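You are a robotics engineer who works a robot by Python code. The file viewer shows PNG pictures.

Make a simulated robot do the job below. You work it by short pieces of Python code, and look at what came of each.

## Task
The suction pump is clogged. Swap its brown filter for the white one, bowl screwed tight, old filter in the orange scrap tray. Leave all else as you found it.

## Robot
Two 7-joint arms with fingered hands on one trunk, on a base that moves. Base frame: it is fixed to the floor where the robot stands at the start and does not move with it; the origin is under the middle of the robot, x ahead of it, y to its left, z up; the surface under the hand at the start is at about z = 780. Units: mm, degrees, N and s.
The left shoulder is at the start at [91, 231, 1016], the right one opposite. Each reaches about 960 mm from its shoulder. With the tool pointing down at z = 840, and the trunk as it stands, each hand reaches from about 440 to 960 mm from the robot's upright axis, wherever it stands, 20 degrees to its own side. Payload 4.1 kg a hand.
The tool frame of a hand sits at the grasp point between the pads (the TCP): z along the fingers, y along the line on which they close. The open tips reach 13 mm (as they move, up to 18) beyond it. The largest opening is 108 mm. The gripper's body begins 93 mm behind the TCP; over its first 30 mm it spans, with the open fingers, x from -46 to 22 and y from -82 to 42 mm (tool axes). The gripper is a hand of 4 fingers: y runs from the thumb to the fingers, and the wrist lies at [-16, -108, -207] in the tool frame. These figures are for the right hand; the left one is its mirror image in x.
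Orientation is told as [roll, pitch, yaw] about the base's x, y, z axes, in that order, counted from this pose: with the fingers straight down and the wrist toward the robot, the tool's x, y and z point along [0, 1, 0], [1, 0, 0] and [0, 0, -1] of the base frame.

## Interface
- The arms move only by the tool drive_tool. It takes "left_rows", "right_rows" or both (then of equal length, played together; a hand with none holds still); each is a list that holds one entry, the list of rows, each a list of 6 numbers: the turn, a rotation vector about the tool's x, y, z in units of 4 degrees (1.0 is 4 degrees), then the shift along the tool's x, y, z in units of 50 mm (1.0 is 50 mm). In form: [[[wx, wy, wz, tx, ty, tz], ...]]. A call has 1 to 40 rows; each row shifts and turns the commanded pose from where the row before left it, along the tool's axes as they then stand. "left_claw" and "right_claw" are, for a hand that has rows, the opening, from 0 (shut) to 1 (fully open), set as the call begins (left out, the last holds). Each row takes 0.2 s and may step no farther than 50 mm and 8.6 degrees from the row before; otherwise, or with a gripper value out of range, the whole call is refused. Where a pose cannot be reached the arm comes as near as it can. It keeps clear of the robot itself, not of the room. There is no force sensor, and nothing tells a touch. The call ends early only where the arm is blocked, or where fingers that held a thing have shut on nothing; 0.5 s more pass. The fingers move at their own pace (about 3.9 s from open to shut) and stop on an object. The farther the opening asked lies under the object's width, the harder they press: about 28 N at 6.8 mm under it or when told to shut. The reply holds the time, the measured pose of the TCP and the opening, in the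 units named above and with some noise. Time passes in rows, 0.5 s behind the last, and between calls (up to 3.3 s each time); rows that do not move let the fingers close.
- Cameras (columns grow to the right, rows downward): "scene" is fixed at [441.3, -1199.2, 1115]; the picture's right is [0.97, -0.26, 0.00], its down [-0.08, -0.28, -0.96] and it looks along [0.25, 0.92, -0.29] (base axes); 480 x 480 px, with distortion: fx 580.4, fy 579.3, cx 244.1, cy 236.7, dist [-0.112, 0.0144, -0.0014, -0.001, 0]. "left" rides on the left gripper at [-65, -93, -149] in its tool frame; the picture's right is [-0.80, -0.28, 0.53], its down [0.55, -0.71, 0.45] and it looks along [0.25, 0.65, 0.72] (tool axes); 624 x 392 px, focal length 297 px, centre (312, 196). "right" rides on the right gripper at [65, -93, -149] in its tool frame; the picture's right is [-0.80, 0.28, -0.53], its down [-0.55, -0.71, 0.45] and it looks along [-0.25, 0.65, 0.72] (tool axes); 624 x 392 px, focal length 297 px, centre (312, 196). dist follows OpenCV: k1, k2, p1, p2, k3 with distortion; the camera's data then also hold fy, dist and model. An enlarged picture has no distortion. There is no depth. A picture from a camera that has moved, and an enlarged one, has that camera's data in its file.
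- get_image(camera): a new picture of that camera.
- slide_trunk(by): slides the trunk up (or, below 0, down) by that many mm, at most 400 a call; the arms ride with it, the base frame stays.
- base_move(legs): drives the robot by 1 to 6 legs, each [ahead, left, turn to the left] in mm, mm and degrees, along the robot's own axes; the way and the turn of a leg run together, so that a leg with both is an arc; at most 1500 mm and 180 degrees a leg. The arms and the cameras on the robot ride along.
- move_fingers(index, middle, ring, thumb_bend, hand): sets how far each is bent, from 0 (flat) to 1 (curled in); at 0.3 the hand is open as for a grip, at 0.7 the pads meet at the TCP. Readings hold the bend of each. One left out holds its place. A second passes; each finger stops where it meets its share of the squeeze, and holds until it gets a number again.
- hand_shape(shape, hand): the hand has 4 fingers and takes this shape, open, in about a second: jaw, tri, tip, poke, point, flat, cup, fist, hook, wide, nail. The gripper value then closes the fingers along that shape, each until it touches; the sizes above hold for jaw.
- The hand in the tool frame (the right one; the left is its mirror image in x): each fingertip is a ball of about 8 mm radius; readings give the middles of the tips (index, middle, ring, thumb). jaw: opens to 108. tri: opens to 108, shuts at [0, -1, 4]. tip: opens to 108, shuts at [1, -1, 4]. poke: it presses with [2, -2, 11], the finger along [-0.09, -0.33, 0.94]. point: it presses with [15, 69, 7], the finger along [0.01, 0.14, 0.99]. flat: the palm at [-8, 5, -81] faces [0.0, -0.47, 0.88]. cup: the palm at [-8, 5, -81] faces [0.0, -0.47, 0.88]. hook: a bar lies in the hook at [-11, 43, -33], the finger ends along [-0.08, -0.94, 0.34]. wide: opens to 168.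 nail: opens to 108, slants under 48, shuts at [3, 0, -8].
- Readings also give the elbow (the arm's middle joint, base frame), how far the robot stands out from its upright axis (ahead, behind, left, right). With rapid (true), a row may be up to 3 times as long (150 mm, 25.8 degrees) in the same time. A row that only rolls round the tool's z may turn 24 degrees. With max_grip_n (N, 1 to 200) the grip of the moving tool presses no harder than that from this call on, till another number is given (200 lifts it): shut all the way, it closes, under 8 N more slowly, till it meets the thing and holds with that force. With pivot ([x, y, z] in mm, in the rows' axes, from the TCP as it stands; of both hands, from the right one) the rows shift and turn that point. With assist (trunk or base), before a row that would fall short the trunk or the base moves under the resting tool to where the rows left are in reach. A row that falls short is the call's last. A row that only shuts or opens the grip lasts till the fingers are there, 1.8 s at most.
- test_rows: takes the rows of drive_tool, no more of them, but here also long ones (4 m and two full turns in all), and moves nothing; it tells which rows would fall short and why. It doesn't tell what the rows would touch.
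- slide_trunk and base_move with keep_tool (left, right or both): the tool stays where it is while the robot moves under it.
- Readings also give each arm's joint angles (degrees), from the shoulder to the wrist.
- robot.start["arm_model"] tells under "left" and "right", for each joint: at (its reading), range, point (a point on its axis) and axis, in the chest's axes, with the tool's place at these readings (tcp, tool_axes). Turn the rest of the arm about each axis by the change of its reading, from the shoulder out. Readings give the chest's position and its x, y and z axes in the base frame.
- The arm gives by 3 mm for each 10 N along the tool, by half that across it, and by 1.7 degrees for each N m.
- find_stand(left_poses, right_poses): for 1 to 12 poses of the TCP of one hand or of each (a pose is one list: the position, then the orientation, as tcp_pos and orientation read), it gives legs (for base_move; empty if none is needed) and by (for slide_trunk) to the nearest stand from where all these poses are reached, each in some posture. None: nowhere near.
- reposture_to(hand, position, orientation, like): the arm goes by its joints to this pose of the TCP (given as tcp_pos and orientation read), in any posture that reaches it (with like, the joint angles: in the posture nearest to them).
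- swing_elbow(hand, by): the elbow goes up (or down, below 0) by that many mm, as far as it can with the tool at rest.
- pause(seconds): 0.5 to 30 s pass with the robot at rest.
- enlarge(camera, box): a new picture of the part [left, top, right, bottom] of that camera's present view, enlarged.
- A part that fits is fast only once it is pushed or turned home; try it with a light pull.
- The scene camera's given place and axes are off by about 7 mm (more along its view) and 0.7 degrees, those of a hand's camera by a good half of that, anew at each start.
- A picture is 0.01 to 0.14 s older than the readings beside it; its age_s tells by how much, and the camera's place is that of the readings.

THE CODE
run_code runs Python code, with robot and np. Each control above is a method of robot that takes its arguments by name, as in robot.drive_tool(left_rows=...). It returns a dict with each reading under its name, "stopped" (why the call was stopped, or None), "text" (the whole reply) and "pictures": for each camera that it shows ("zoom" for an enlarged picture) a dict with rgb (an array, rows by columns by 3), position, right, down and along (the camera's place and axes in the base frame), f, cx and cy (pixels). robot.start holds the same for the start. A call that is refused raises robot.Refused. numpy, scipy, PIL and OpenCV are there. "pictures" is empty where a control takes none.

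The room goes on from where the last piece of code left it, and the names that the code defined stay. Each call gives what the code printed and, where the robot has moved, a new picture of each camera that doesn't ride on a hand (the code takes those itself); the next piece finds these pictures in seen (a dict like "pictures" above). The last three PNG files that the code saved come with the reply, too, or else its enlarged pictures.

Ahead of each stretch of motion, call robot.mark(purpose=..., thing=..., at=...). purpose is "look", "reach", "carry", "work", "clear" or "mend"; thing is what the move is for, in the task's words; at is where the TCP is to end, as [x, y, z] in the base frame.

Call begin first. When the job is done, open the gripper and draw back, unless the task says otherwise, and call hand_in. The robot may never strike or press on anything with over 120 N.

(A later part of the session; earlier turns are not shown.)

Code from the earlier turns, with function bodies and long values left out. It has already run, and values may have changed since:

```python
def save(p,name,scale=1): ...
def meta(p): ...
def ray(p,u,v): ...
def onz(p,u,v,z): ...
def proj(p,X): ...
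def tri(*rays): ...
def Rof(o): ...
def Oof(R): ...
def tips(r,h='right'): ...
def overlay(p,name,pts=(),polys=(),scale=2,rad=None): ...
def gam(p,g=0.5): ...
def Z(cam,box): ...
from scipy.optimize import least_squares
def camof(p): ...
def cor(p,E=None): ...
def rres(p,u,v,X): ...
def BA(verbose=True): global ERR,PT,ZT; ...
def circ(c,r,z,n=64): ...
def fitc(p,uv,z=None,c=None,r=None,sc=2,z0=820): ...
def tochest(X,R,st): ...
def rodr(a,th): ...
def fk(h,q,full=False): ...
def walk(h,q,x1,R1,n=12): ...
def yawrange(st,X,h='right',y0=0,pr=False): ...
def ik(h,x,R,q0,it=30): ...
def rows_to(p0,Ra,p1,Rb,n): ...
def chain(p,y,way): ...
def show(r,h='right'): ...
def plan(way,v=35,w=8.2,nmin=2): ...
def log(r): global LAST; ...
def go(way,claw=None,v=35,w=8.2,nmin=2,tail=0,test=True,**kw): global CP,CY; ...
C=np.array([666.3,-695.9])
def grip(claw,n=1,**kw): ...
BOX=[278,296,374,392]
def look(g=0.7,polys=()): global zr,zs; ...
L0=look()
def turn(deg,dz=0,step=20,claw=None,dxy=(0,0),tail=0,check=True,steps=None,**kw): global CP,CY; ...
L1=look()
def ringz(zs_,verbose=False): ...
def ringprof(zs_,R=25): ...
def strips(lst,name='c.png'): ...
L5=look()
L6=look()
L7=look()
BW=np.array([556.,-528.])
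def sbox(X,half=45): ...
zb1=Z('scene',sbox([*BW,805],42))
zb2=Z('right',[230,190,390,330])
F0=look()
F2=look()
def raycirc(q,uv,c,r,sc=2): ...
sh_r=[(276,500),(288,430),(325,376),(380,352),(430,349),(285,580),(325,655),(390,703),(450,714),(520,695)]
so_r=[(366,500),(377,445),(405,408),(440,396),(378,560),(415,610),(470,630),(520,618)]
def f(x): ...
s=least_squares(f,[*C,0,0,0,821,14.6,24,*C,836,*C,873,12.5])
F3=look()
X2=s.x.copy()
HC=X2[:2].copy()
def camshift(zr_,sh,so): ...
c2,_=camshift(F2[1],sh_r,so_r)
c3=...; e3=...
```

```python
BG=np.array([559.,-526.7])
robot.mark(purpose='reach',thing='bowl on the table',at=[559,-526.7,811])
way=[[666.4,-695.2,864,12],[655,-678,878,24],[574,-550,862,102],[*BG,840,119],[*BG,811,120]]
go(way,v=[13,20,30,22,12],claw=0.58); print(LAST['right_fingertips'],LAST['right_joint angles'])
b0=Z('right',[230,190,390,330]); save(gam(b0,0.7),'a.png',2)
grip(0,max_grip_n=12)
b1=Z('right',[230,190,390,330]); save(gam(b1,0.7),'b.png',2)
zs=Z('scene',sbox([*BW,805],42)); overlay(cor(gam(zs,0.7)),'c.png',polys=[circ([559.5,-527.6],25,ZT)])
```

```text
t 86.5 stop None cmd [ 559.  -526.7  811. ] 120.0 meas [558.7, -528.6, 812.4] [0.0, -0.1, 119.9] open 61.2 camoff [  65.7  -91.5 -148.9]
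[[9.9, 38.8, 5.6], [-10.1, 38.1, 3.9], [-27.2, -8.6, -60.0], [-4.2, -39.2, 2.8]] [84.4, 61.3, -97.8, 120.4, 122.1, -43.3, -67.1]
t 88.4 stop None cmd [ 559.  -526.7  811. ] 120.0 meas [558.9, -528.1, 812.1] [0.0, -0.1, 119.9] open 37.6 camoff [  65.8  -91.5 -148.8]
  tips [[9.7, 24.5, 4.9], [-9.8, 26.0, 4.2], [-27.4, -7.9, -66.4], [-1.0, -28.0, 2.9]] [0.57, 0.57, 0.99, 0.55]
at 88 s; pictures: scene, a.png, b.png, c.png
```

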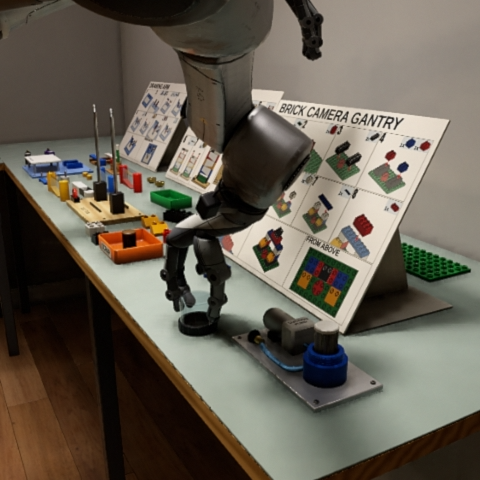

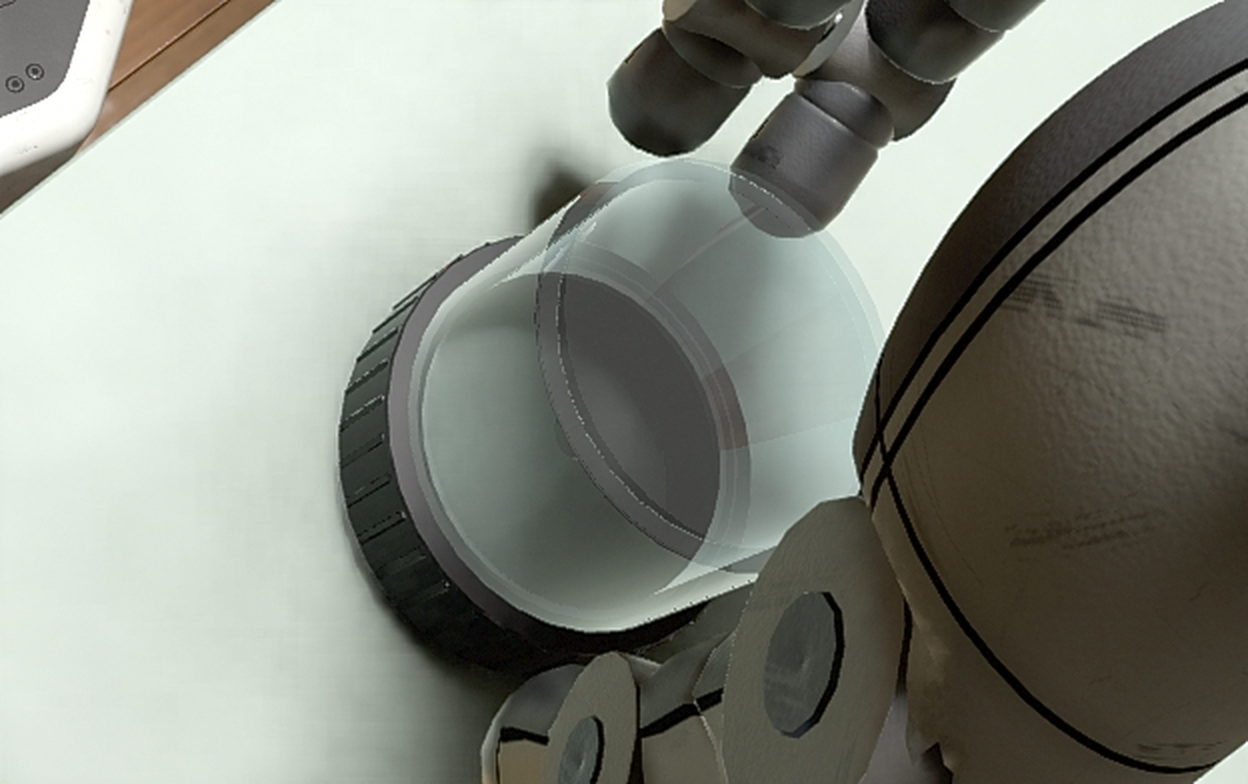

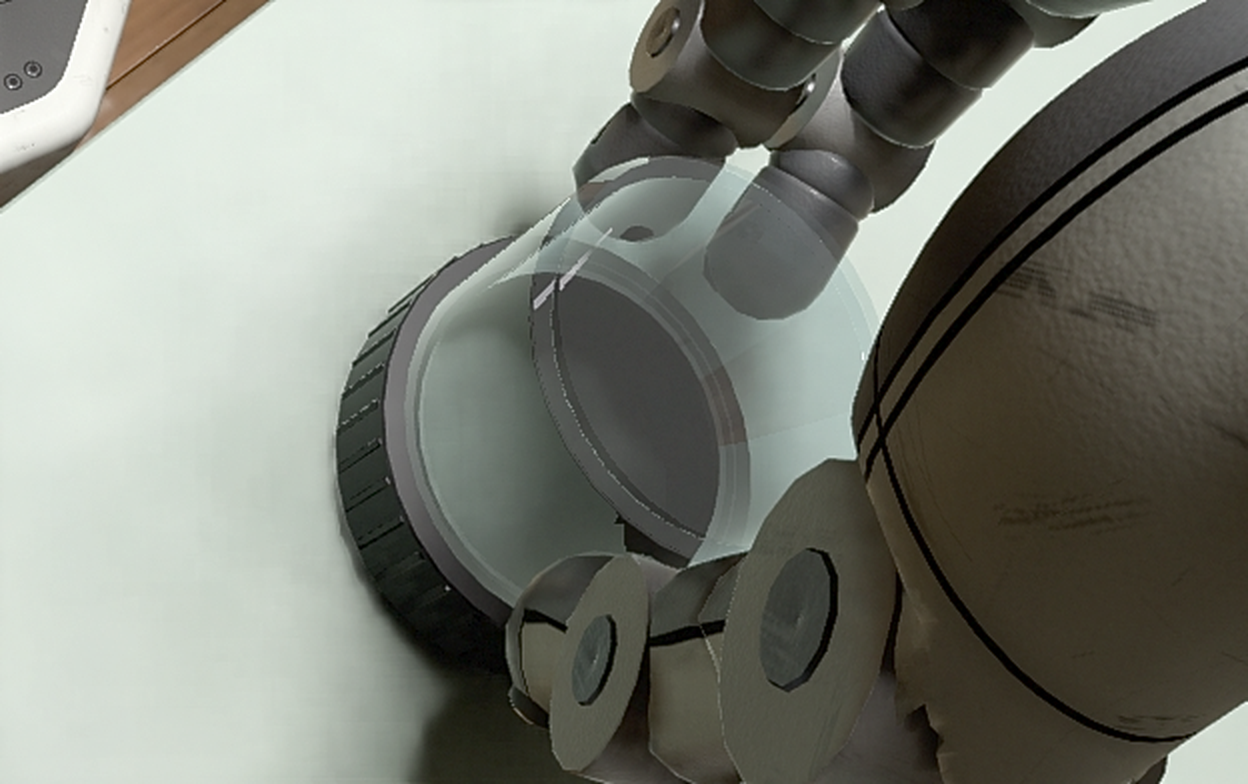

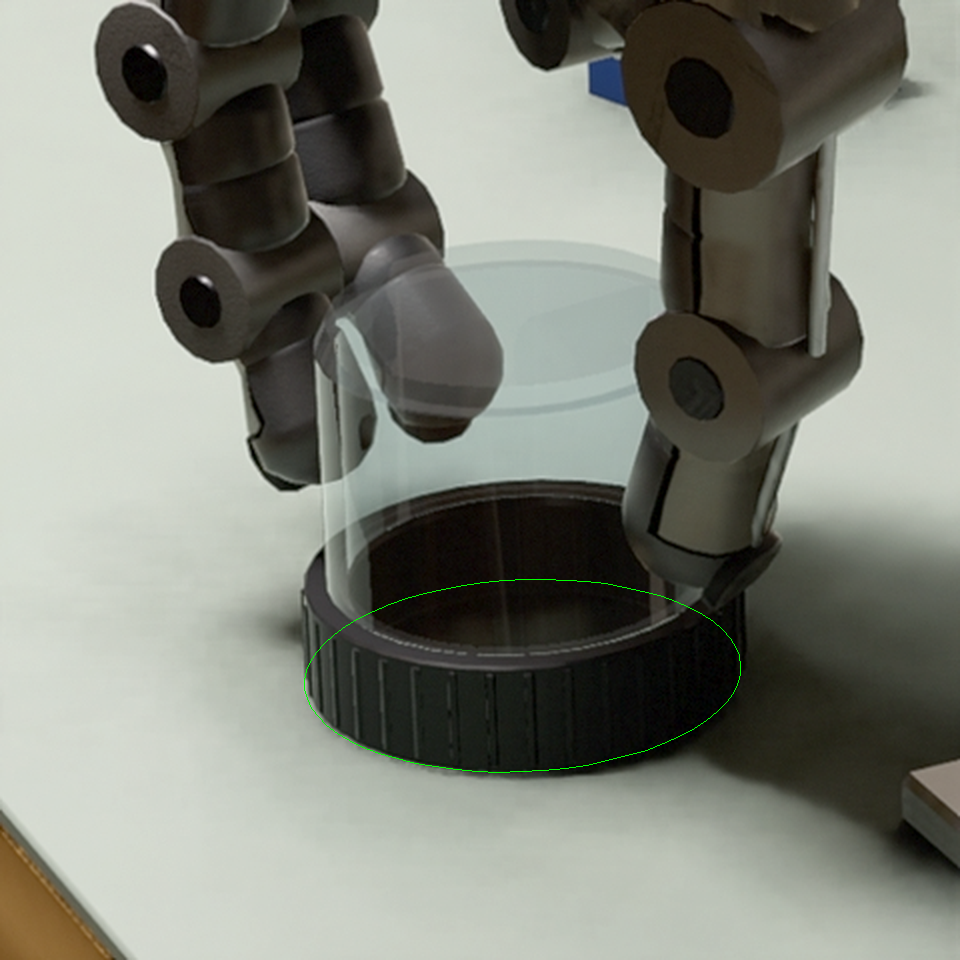

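```python
robot.mark(purpose='carry',thing='bowl onto the pump head',at=[666.3,-696.2,849])
way=[[*BG,838,122],[575,-553,876,148],[657,-681,897,213],[666.3,-696.2,887,225]]
go(way,v=[14,25,30,16]); print(LAST['right_fingertips'],LAST['right_joint angles'])
assert np.linalg.norm(np.array(LAST['right_tcp_pos'][:2])-[666.3,-696.2])<3.2 and LAST['right_opening']>33
go([[666.3,-696.2,856,225]],v=9)
B1=look(polys=[circ(HC,25.2,825)])
```

```text
t 92.6 stop None cmd [ 666.3 -696.2  887. ] 225.0 meas [666.9, -699.1, 888.1] [-0.2, -0.1, -134.9] open 36.9 camoff [  63.9  -94.5 -149.4]
[[9.7, 24.5, 4.9], [-9.8, 26.0, 4.2], [-26.9, -4.3, -70.6], [-1.0, -28.0, 2.9]] [90.1, 56.3, -95.6, 102.3, 106.8, -104.9, -164.8]
t 93.9 stop None cmd [ 666.3 -696.2  856. ] 225.0 meas [666.1, -697.7, 856.9] [-0.1, -0.1, -135.0] open 36.9 camoff [  65.1  -93.4 -149.2]
at 94 s; pictures: scene, a.png, b.png
```

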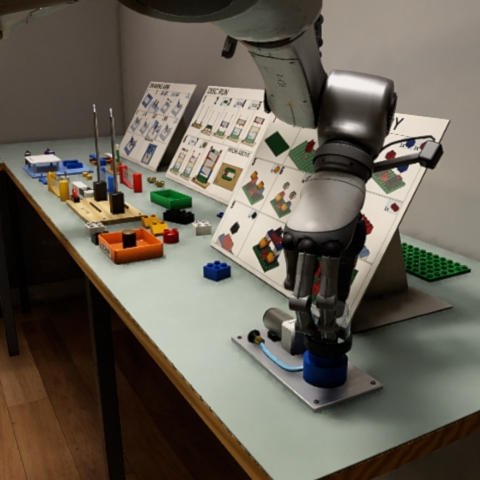

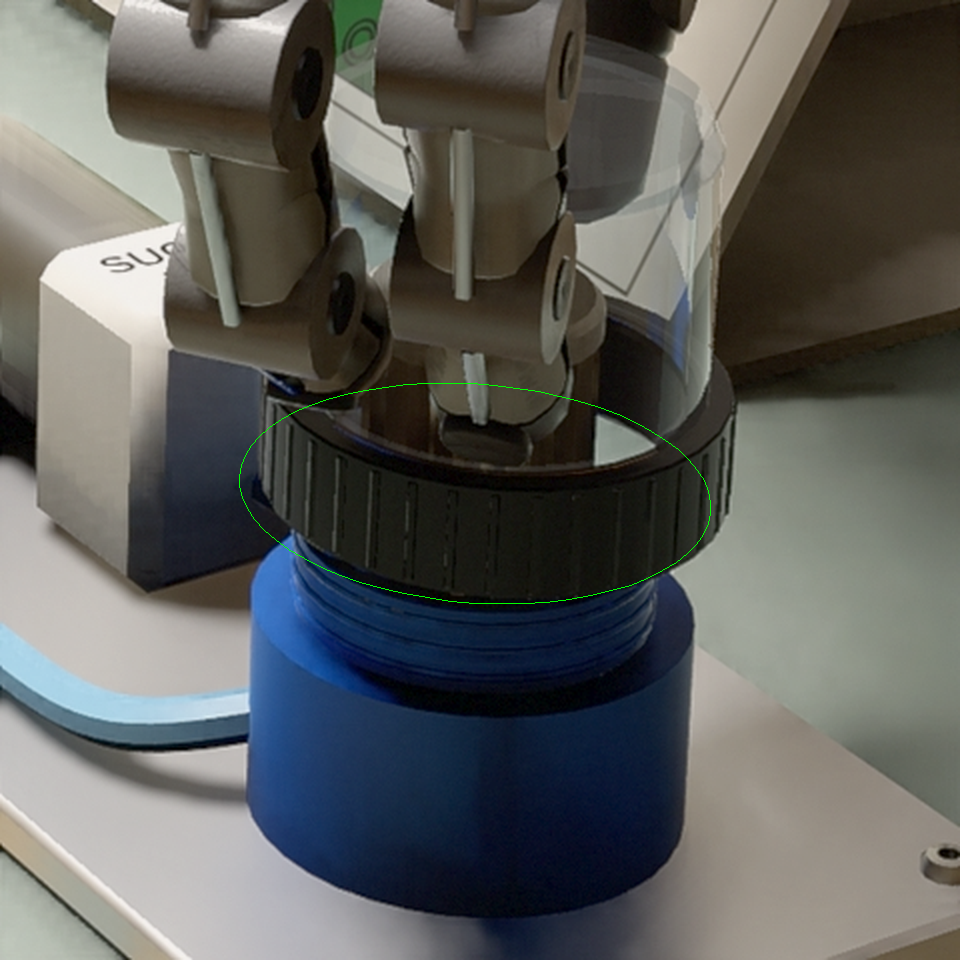

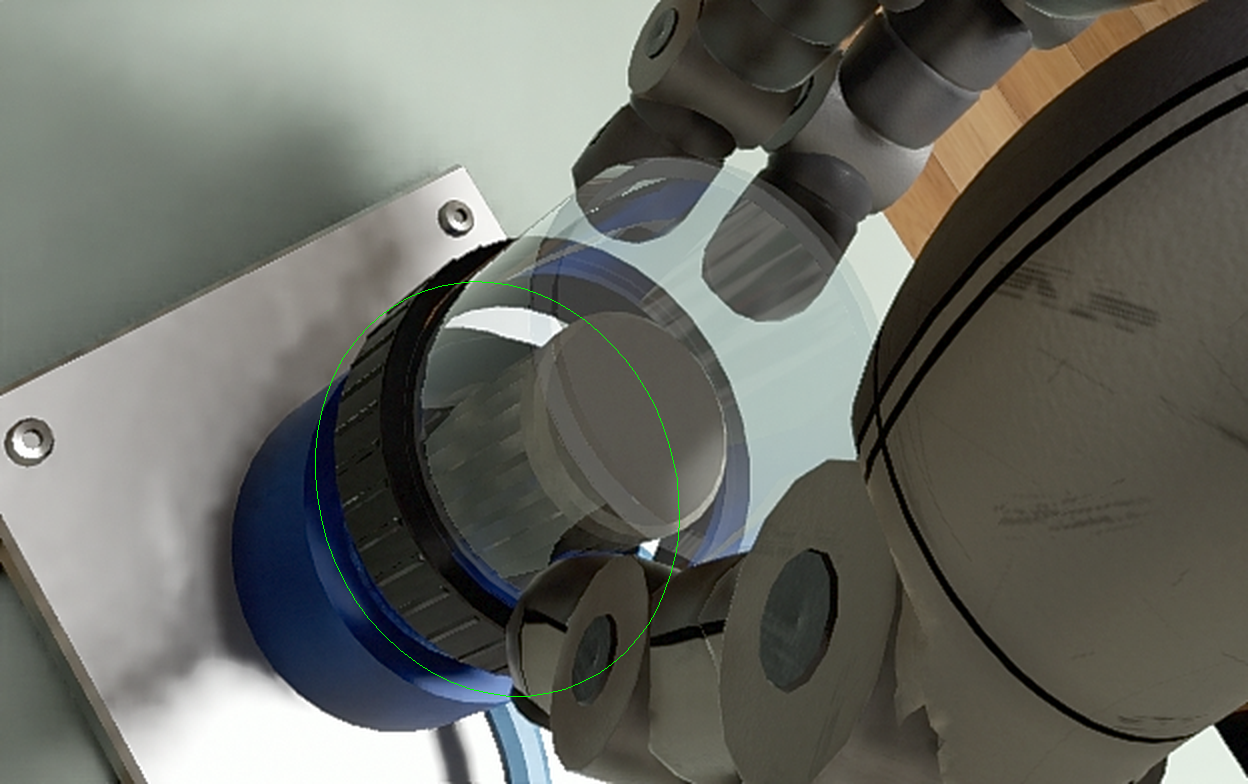

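```python
def bowlfit(B,rb_s,rt_s,base_r,sh_r_,rb_r,rt_r):
    qs,qr=cor(B[0]),cor(B[1])
    def f(x):
        q2=dict(qr); q2['position']=qr['position']+x[:3]; b=x[3:6]; t=b+[0,0,12.6]
        return np.concatenate([raycirc(q2,base_r,np.array([*HC,786.9]),X2[7]),raycirc(q2,sh_r_,np.array([*HC,811]),X2[7]),
          raycirc(qs,rb_s,b,x[6]),raycirc(qs,rt_s,t,x[6]),raycirc(q2,rb_r,b,x[6]),raycirc(q2,rt_r,t,x[6]),0.2*x[:3],[(x[6]-25)*2]])
    s=least_squares(f,[0,0,0,*HC,825,25])
    with np.printoptions(precision=2): print(s.x,np.abs(s.fun).max(),'off',s.x[3:5]-HC)
    return s.x
bowlfit(B1,[(262,490),(290,535),(340,565),(410,589),(490,600),(570,599),(640,585),(700,553),(726,515)],[(265,385),(295,428),(345,458),(415,479),(495,489),(575,488),(655,474),(710,443),(733,405)],
 [(232,540),(240,480),(270,425),(245,615),(285,682),(340,722),(395,731),(450,717)],[(304,490),(311,435),(328,393),(314,565),(350,640),(410,690),(470,703)],
 [(333,480),(343,540),(372,600),(420,648),(480,672),(337,420)],[(380,420),(390,350),(420,292),(470,250),(395,510),(435,580),(490,622)])
bowlfit(L5,[(247,570),(285,618),(345,650),(410,668),(480,675),(560,671),(630,655),(690,618)],[(247,460),(280,505),(340,540),(410,559),(480,566),(560,561),(635,545),(690,513)],
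 [(244,520),(253,460),(285,402),(258,598),(300,665),(355,703),(412,713),(470,700)],[(321,470),(328,415),(332,545),(370,620)],
 [(333,480),(343,545),(375,607),(425,655),(480,677),(337,425)],[(382,425),(392,355),(422,298),(472,255),(397,515),(437,585),(490,625)])
overlay(cor(gam(B1[1],0.6)),'a.png');overlay(cor(gam(L5[1],0.6)),'b.png')
```

```text
[   1.91   -0.84   -1.92  667.2  -698.35  825.69   24.87] 0.8620287055338203 off [ 1.31 -1.39]
[   3.36   -0.96   -0.9   665.9  -696.76  816.4    24.86] 1.0000739300428059 off [0.01 0.2 ]
at 94 s; pictures: a.png, b.png
```

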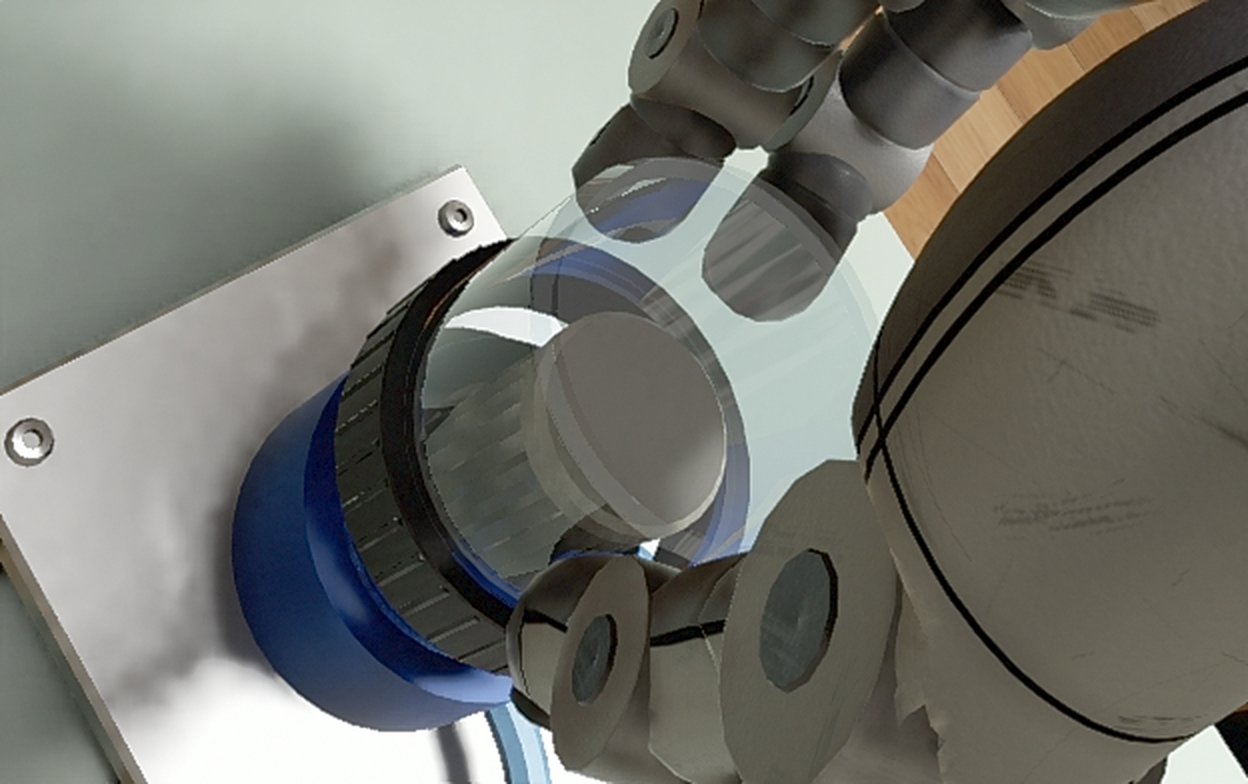

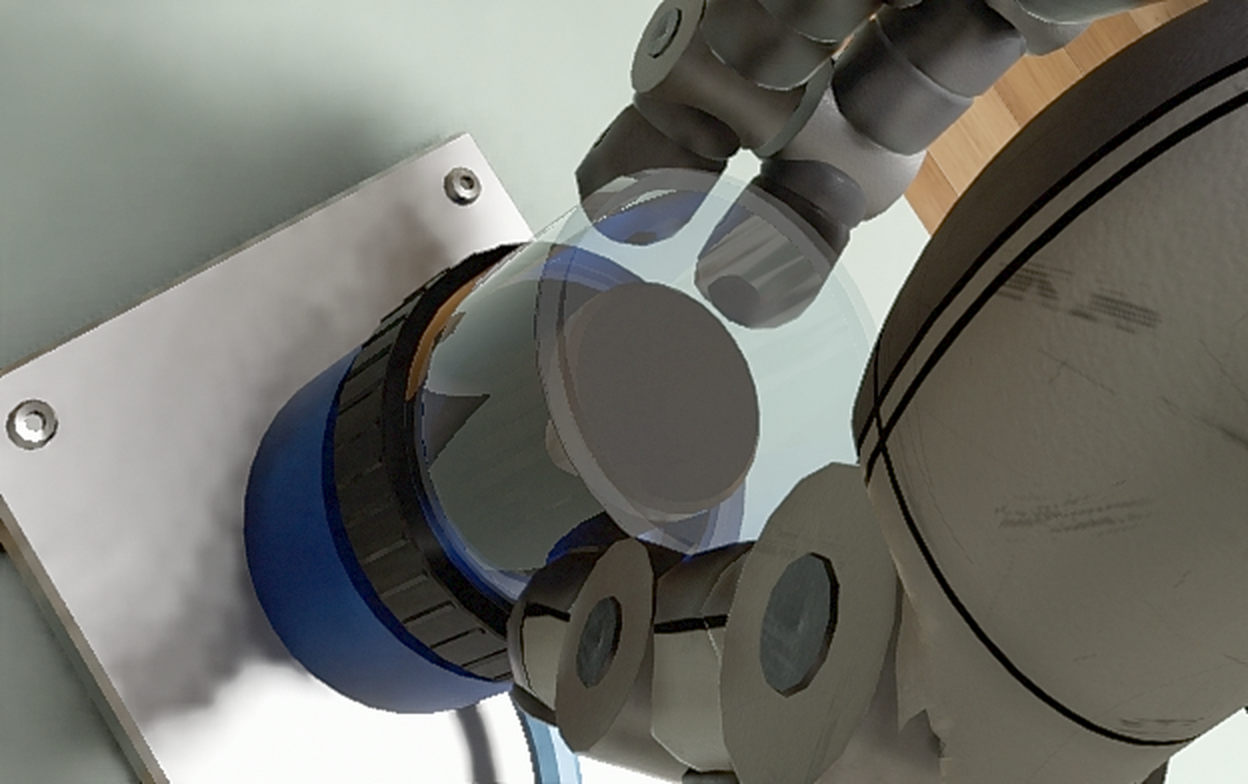

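```python
go([[664.8,-694.8,853.8,225],[664.8,-694.8,847.2,225]],v=2.5); print(LAST['right_fingertips'])
B2=look(); strips([L0[0],L6[0],L7[0],B2[0]])
```

```text
t 95.2 stop None cmd [ 664.8 -694.8  847.2] 225.0 meas [665.4, -694.8, 849.6] [-0.1, 0.0, -135.0] open 36.2 camoff [  64.3  -91.4 -147.6]
[[9.7, 24.5, 4.9], [-10.1, 25.6, 3.8], [-26.9, -4.3, -70.6], [-1.0, -28.0, 2.9]]
at 95 s; pictures: scene, a.png, b.png, c.png
```

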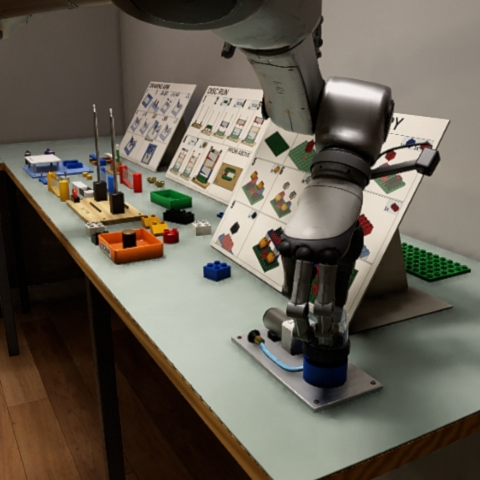

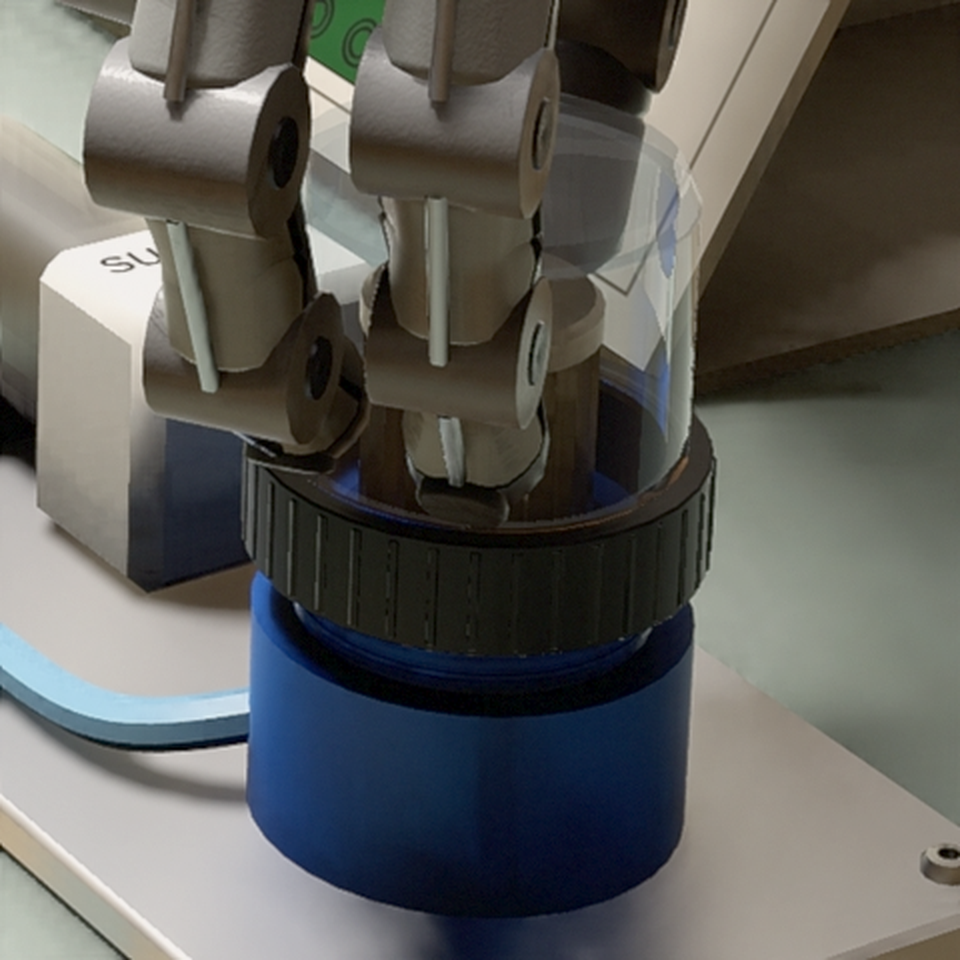

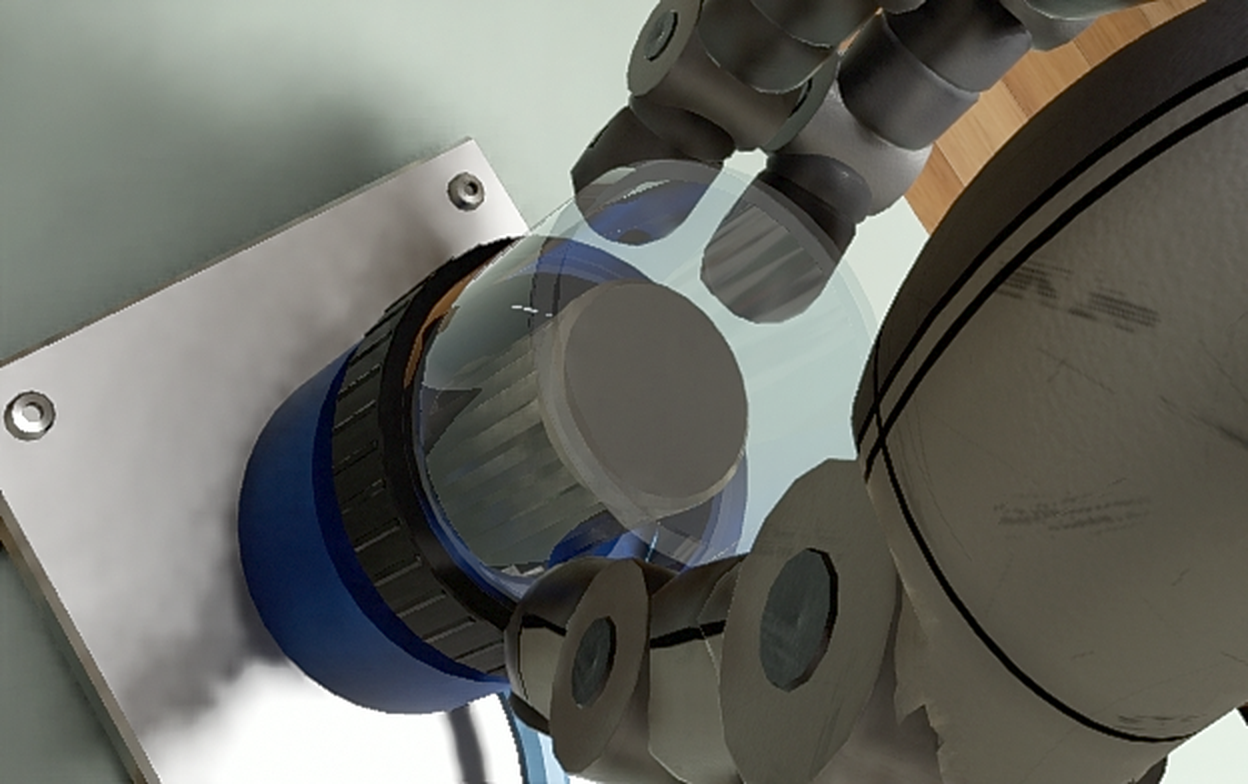

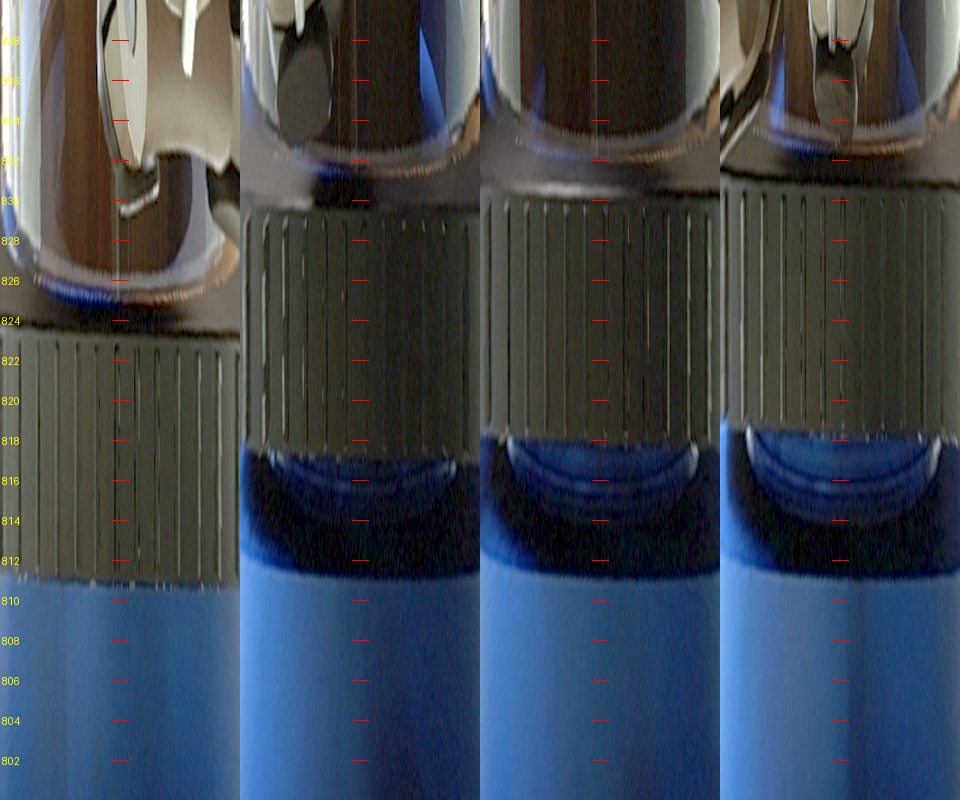

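```python
PIV=np.array([-0.4,0.,0.])
robot.mark(purpose='work',thing='bowl: screw it on tight',at=[666,-695.5,843])
turn(-120,dz=-1.4,step=12,dxy=(0.4,-0.6))
B3=look(); strips([L0[0],L6[0],B2[0],B3[0]])
```

```text
t 97.7 stop None cmd [ 664.5 -695.2  845.8] 105.0 meas [665.8, -695.4, 847.2] [0.2, -0.2, 105.0] open 37.2 camoff [  64.7  -91.9 -150.1]
  tips [[10.6, 24.8, 5.0], [-10.1, 25.6, 3.8], [-26.9, -4.3, -70.6], [-1.0, -28.0, 2.9]] q [82.7, 71.3, -94.6, 95.5, 138.4, -59.6, -85.3] elbow [423.2, -911.0, 1212.5]
at 98 s; pictures: scene, a.png, b.png, c.png
```

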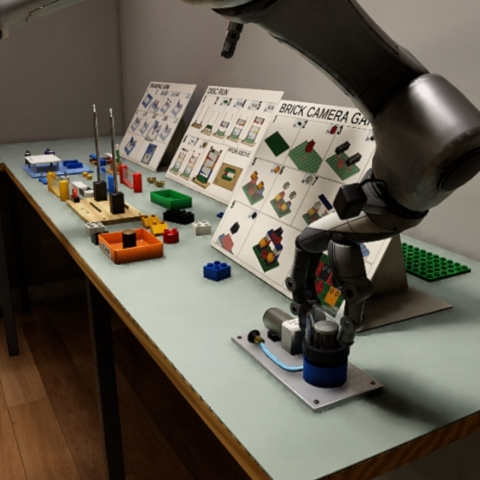

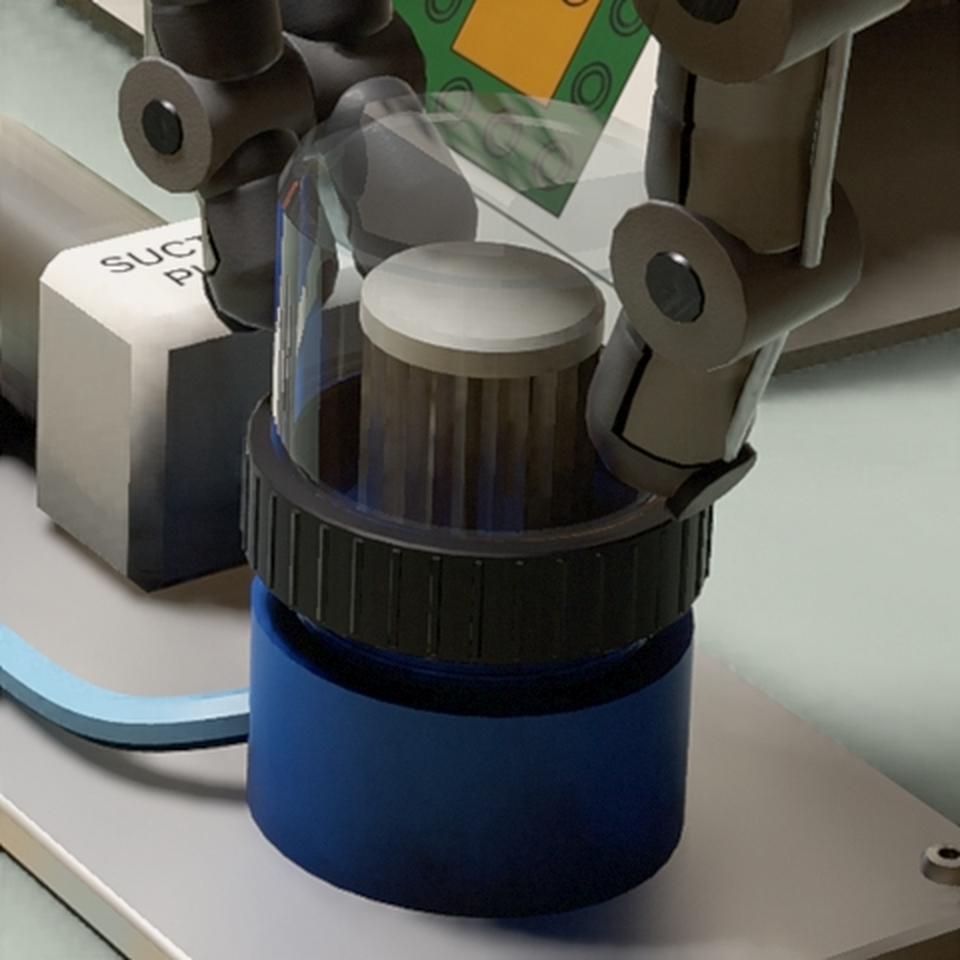

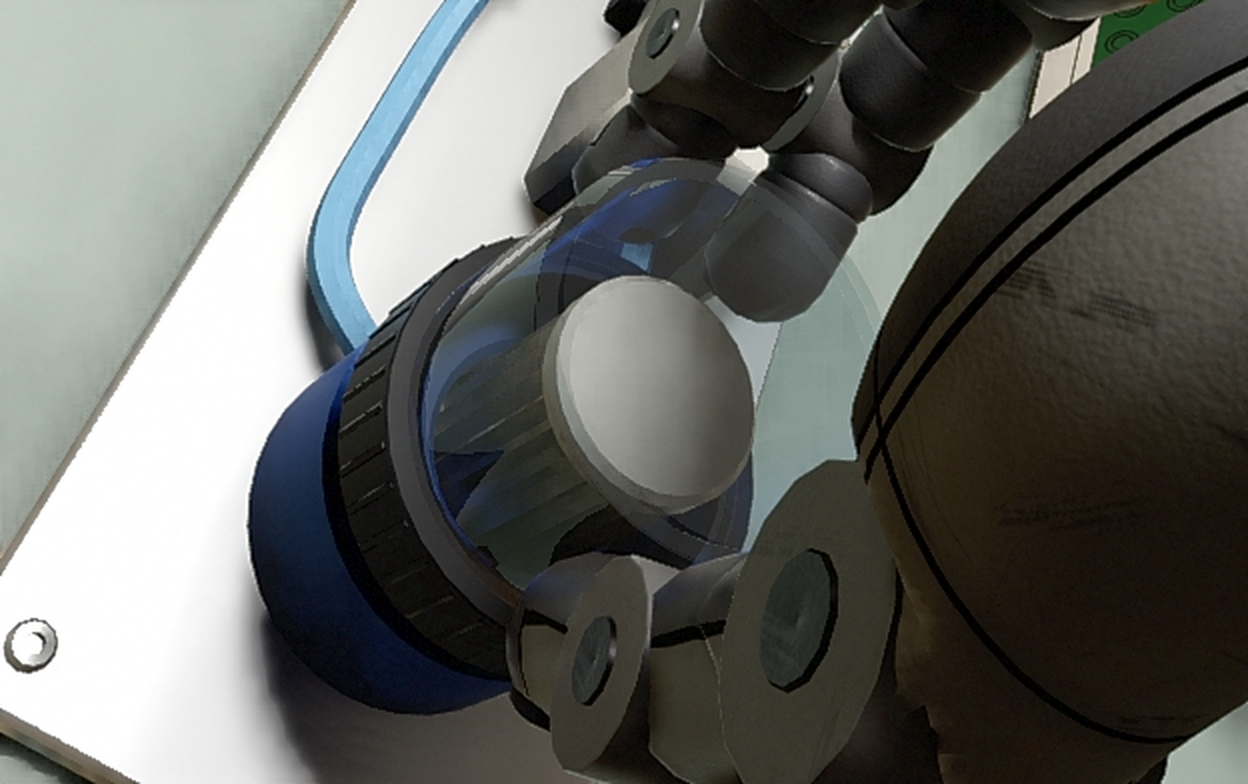

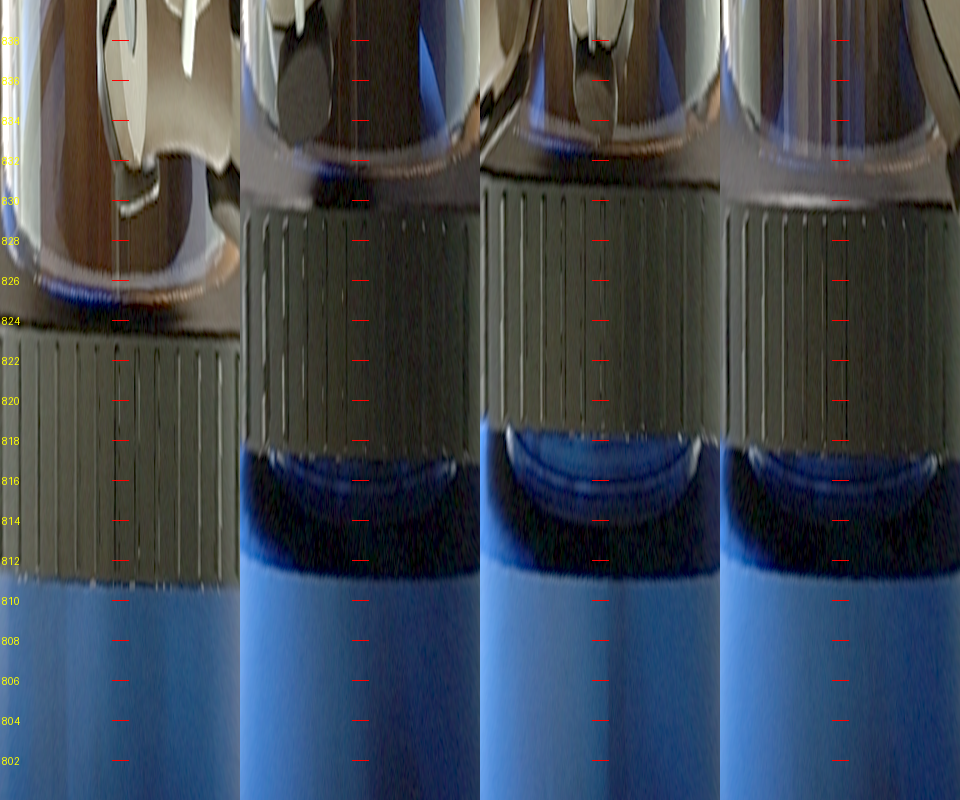

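```python
turn(-195,dz=-1.2,step=18,dxy=(0.6,-0.2))
B4=Z('scene',BOX)
grip(0.5)
turn(315,dz=0.2,step=23)
grip(0,max_grip_n=18)
turn(-315,dz=-2.6,step=18)
B5=look(); strips([L0[0],B3[0],B4,B5[0]])
```

```text
t 101.0 stop None cmd [ 665.9 -695.3  844.6] -90.0 meas [664.4, -696.3, 845.6] [-0.1, -0.1, -90.0] open 35.9 camoff [  65.3  -93.1 -149.1]
  tips [[10.6, 24.3, 5.0], [-10.1, 25.6, 3.8], [-26.9, -4.3, -70.6], [-1.0, -28.0, 2.9]] q [74.4, 59.4, -85.7, 118.9, 71.5, -109.3, 164.9] elbow [469.5, -873.3, 1144.7]
t 102.5 stop None cmd [ 665.9 -695.3  844.6] -90.0 meas [664.8, -696.7, 846.5] [-0.1, -0.2, -89.9] open 54.0 camoff [  64.7  -93.3 -147.4]
  tips [[10.0, 34.9, 4.5], [-9.2, 33.8, 3.8], [-26.4, -8.2, -59.6], [-2.9, -34.3, 2.8]] [0.5, 0.5, 0.95, 0.5]
t 106.3 stop None cmd [ 665.8 -695.6  844.8] 225.0 meas [664.4, -697.3, 846.2] [-0.4, 0.1, -134.9] open 54.0 camoff [  64.7  -94.3 -148.4]
  tips [[10.0, 34.9, 4.5], [-10.0, 34.0, 3.6], [-26.4, -8.2, -59.6], [-2.9, -34.3, 2.8]] q [85.3, 54.7, -95.0, 101.4, 103.1, -103.0, -164.2] elbow [499.8, -832.8, 1190.2]
t 108.0 stop None cmd [ 665.8 -695.6  844.8] 225.0 meas [664.8, -697.7, 846.0] [0.0, 0.1, -135.0] open 34.8 camoff [  64.   -93.1 -148.7]
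  tips [[9.0, 22.0, 3.9], [-9.8, 22.5, 3.7], [-27.1, -7.0, -65.0], [-1.8, -30.4, 2.7]] [0.59, 0.59, 0.98, 0.55]
t 112.6 stop None cmd [ 665.9 -695.3  842.2] -90.0 meas [666.1, -696.5, 843.3] [0.2, 0.1, -90.4] open 32.7 camoff [  66.1  -92.4 -149.1]
  tips [[11.8, 21.9, 4.9], [-8.8, 23.1, 3.5], [-26.6, -4.5, -70.8], [-1.8, -30.4, 2.7]] q [74.1, 59.1, -86.5, 118.6, 71.0, -108.4, 165.7] elbow [473.3, -870.1, 1146.4]
at 113 s; pictures: scene, a.png, b.png, c.png
```

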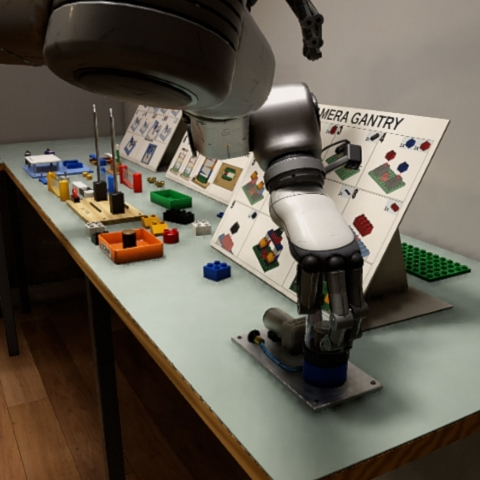

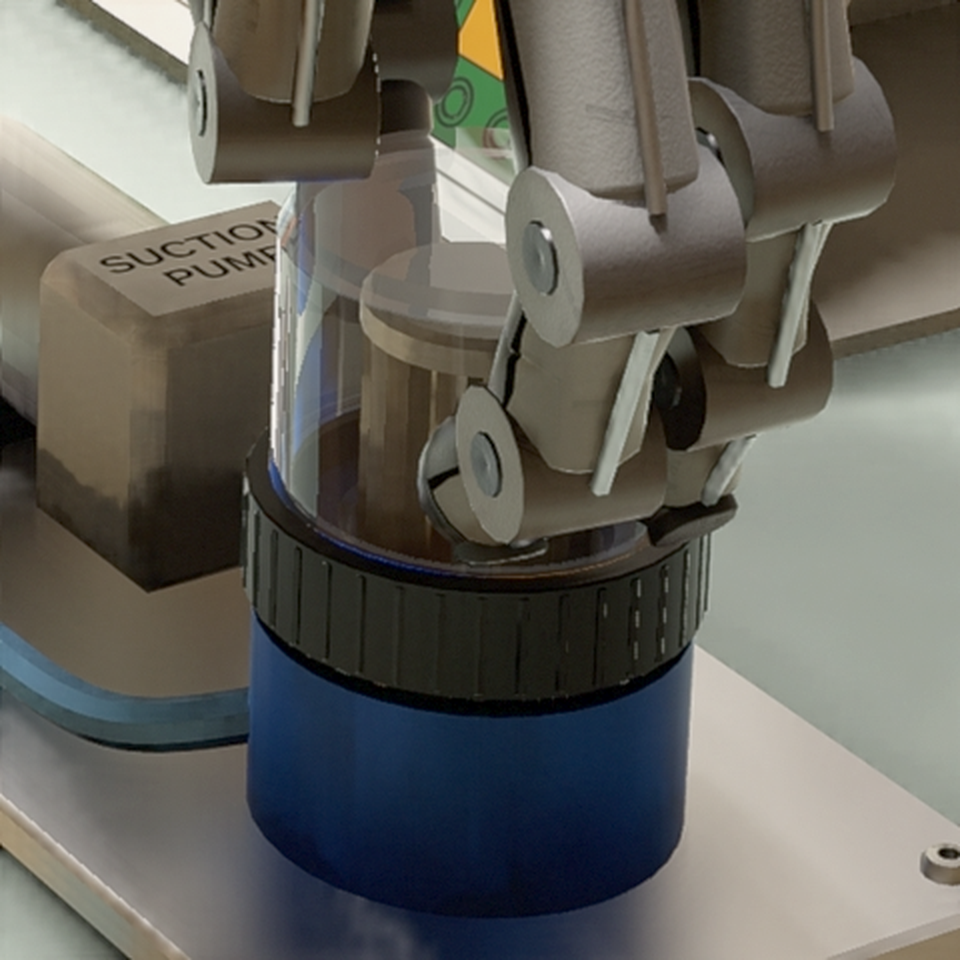

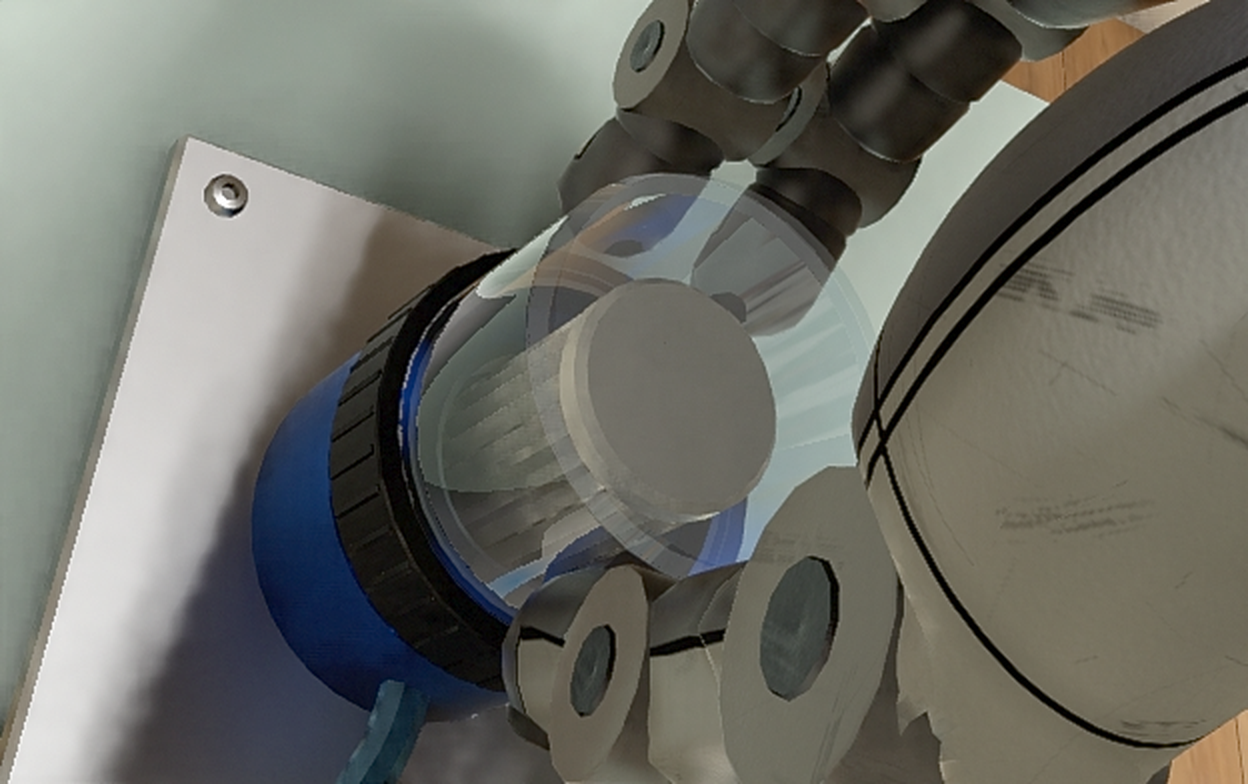

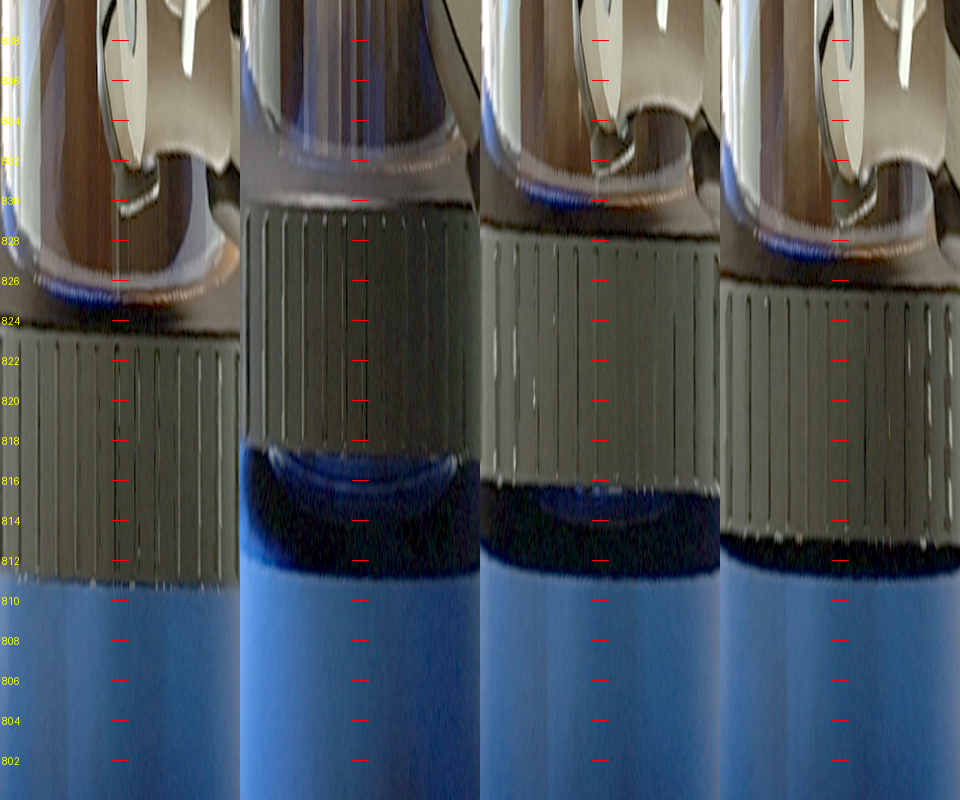

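```python
grip(0.5)
turn(315,dz=0.6,step=23,dxy=(1.0,1.6))
grip(0,max_grip_n=200)
B6=look()
turn(-245,dz=-2.0,step=18,dxy=(-0.7,-1.3))
B7=look(); strips([L0[0],L1[0],B6[0],B7[0]])
```

```text
t 114.1 stop None cmd [ 665.9 -695.3  842.2] -90.0 meas [663.5, -696.7, 843.1] [-0.1, 0.3, -90.1] open 54.8 camoff [  66.3  -94.7 -149.6]
  tips [[9.3, 35.1, 4.2], [-8.5, 35.2, 4.0], [-27.2, -6.9, -60.8], [-2.9, -35.9, 3.2]] [0.5, 0.5, 0.96, 0.49]
t 118.1 stop None cmd [ 666.8 -694.   842.8] 225.0 meas [666.1, -694.8, 844.7] [-0.7, -0.1, -135.0] open 54.8 camoff [  63.5  -92.9 -148.5]
  tips [[10.1, 35.5, 3.8], [-8.5, 35.2, 4.0], [-27.1, -8.1, -59.6], [-2.9, -35.9, 3.2]] q [84.9, 54.1, -94.6, 100.7, 103.1, -103.3, -164.2] elbow [500.1, -829.8, 1189.2]
t 119.6 stop None cmd [ 666.8 -694.   842.8] 225.0 meas [665.3, -695.1, 843.5] [-0.3, -0.1, -135.4] open 35.0 camoff [  64.3  -94.1 -149.1]
  tips [[9.7, 24.6, 4.5], [-8.9, 24.7, 3.6], [-26.7, -7.3, -64.1], [-2.5, -27.1, 3.1]] [0.57, 0.57, 0.98, 0.55]
t 123.6 stop None cmd [ 666.  -694.6  840.8] -20.0 meas [665.2, -696.5, 842.3] [0.2, 0.0, -20.2] open 33.2 camoff [  65.7  -93.7 -148.2]
  tips [[9.7, 24.6, 4.5], [-9.0, 25.0, 4.1], [-27.6, -4.2, -71.1], [-2.1, -27.2, 1.5]] q [60.1, 75.1, -82.9, 131.1, 32.6, -75.1, 103.9] elbow [372.7, -953.1, 1134.0]
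at 124 s; pictures: scene, a.png, b.png, c.png
```

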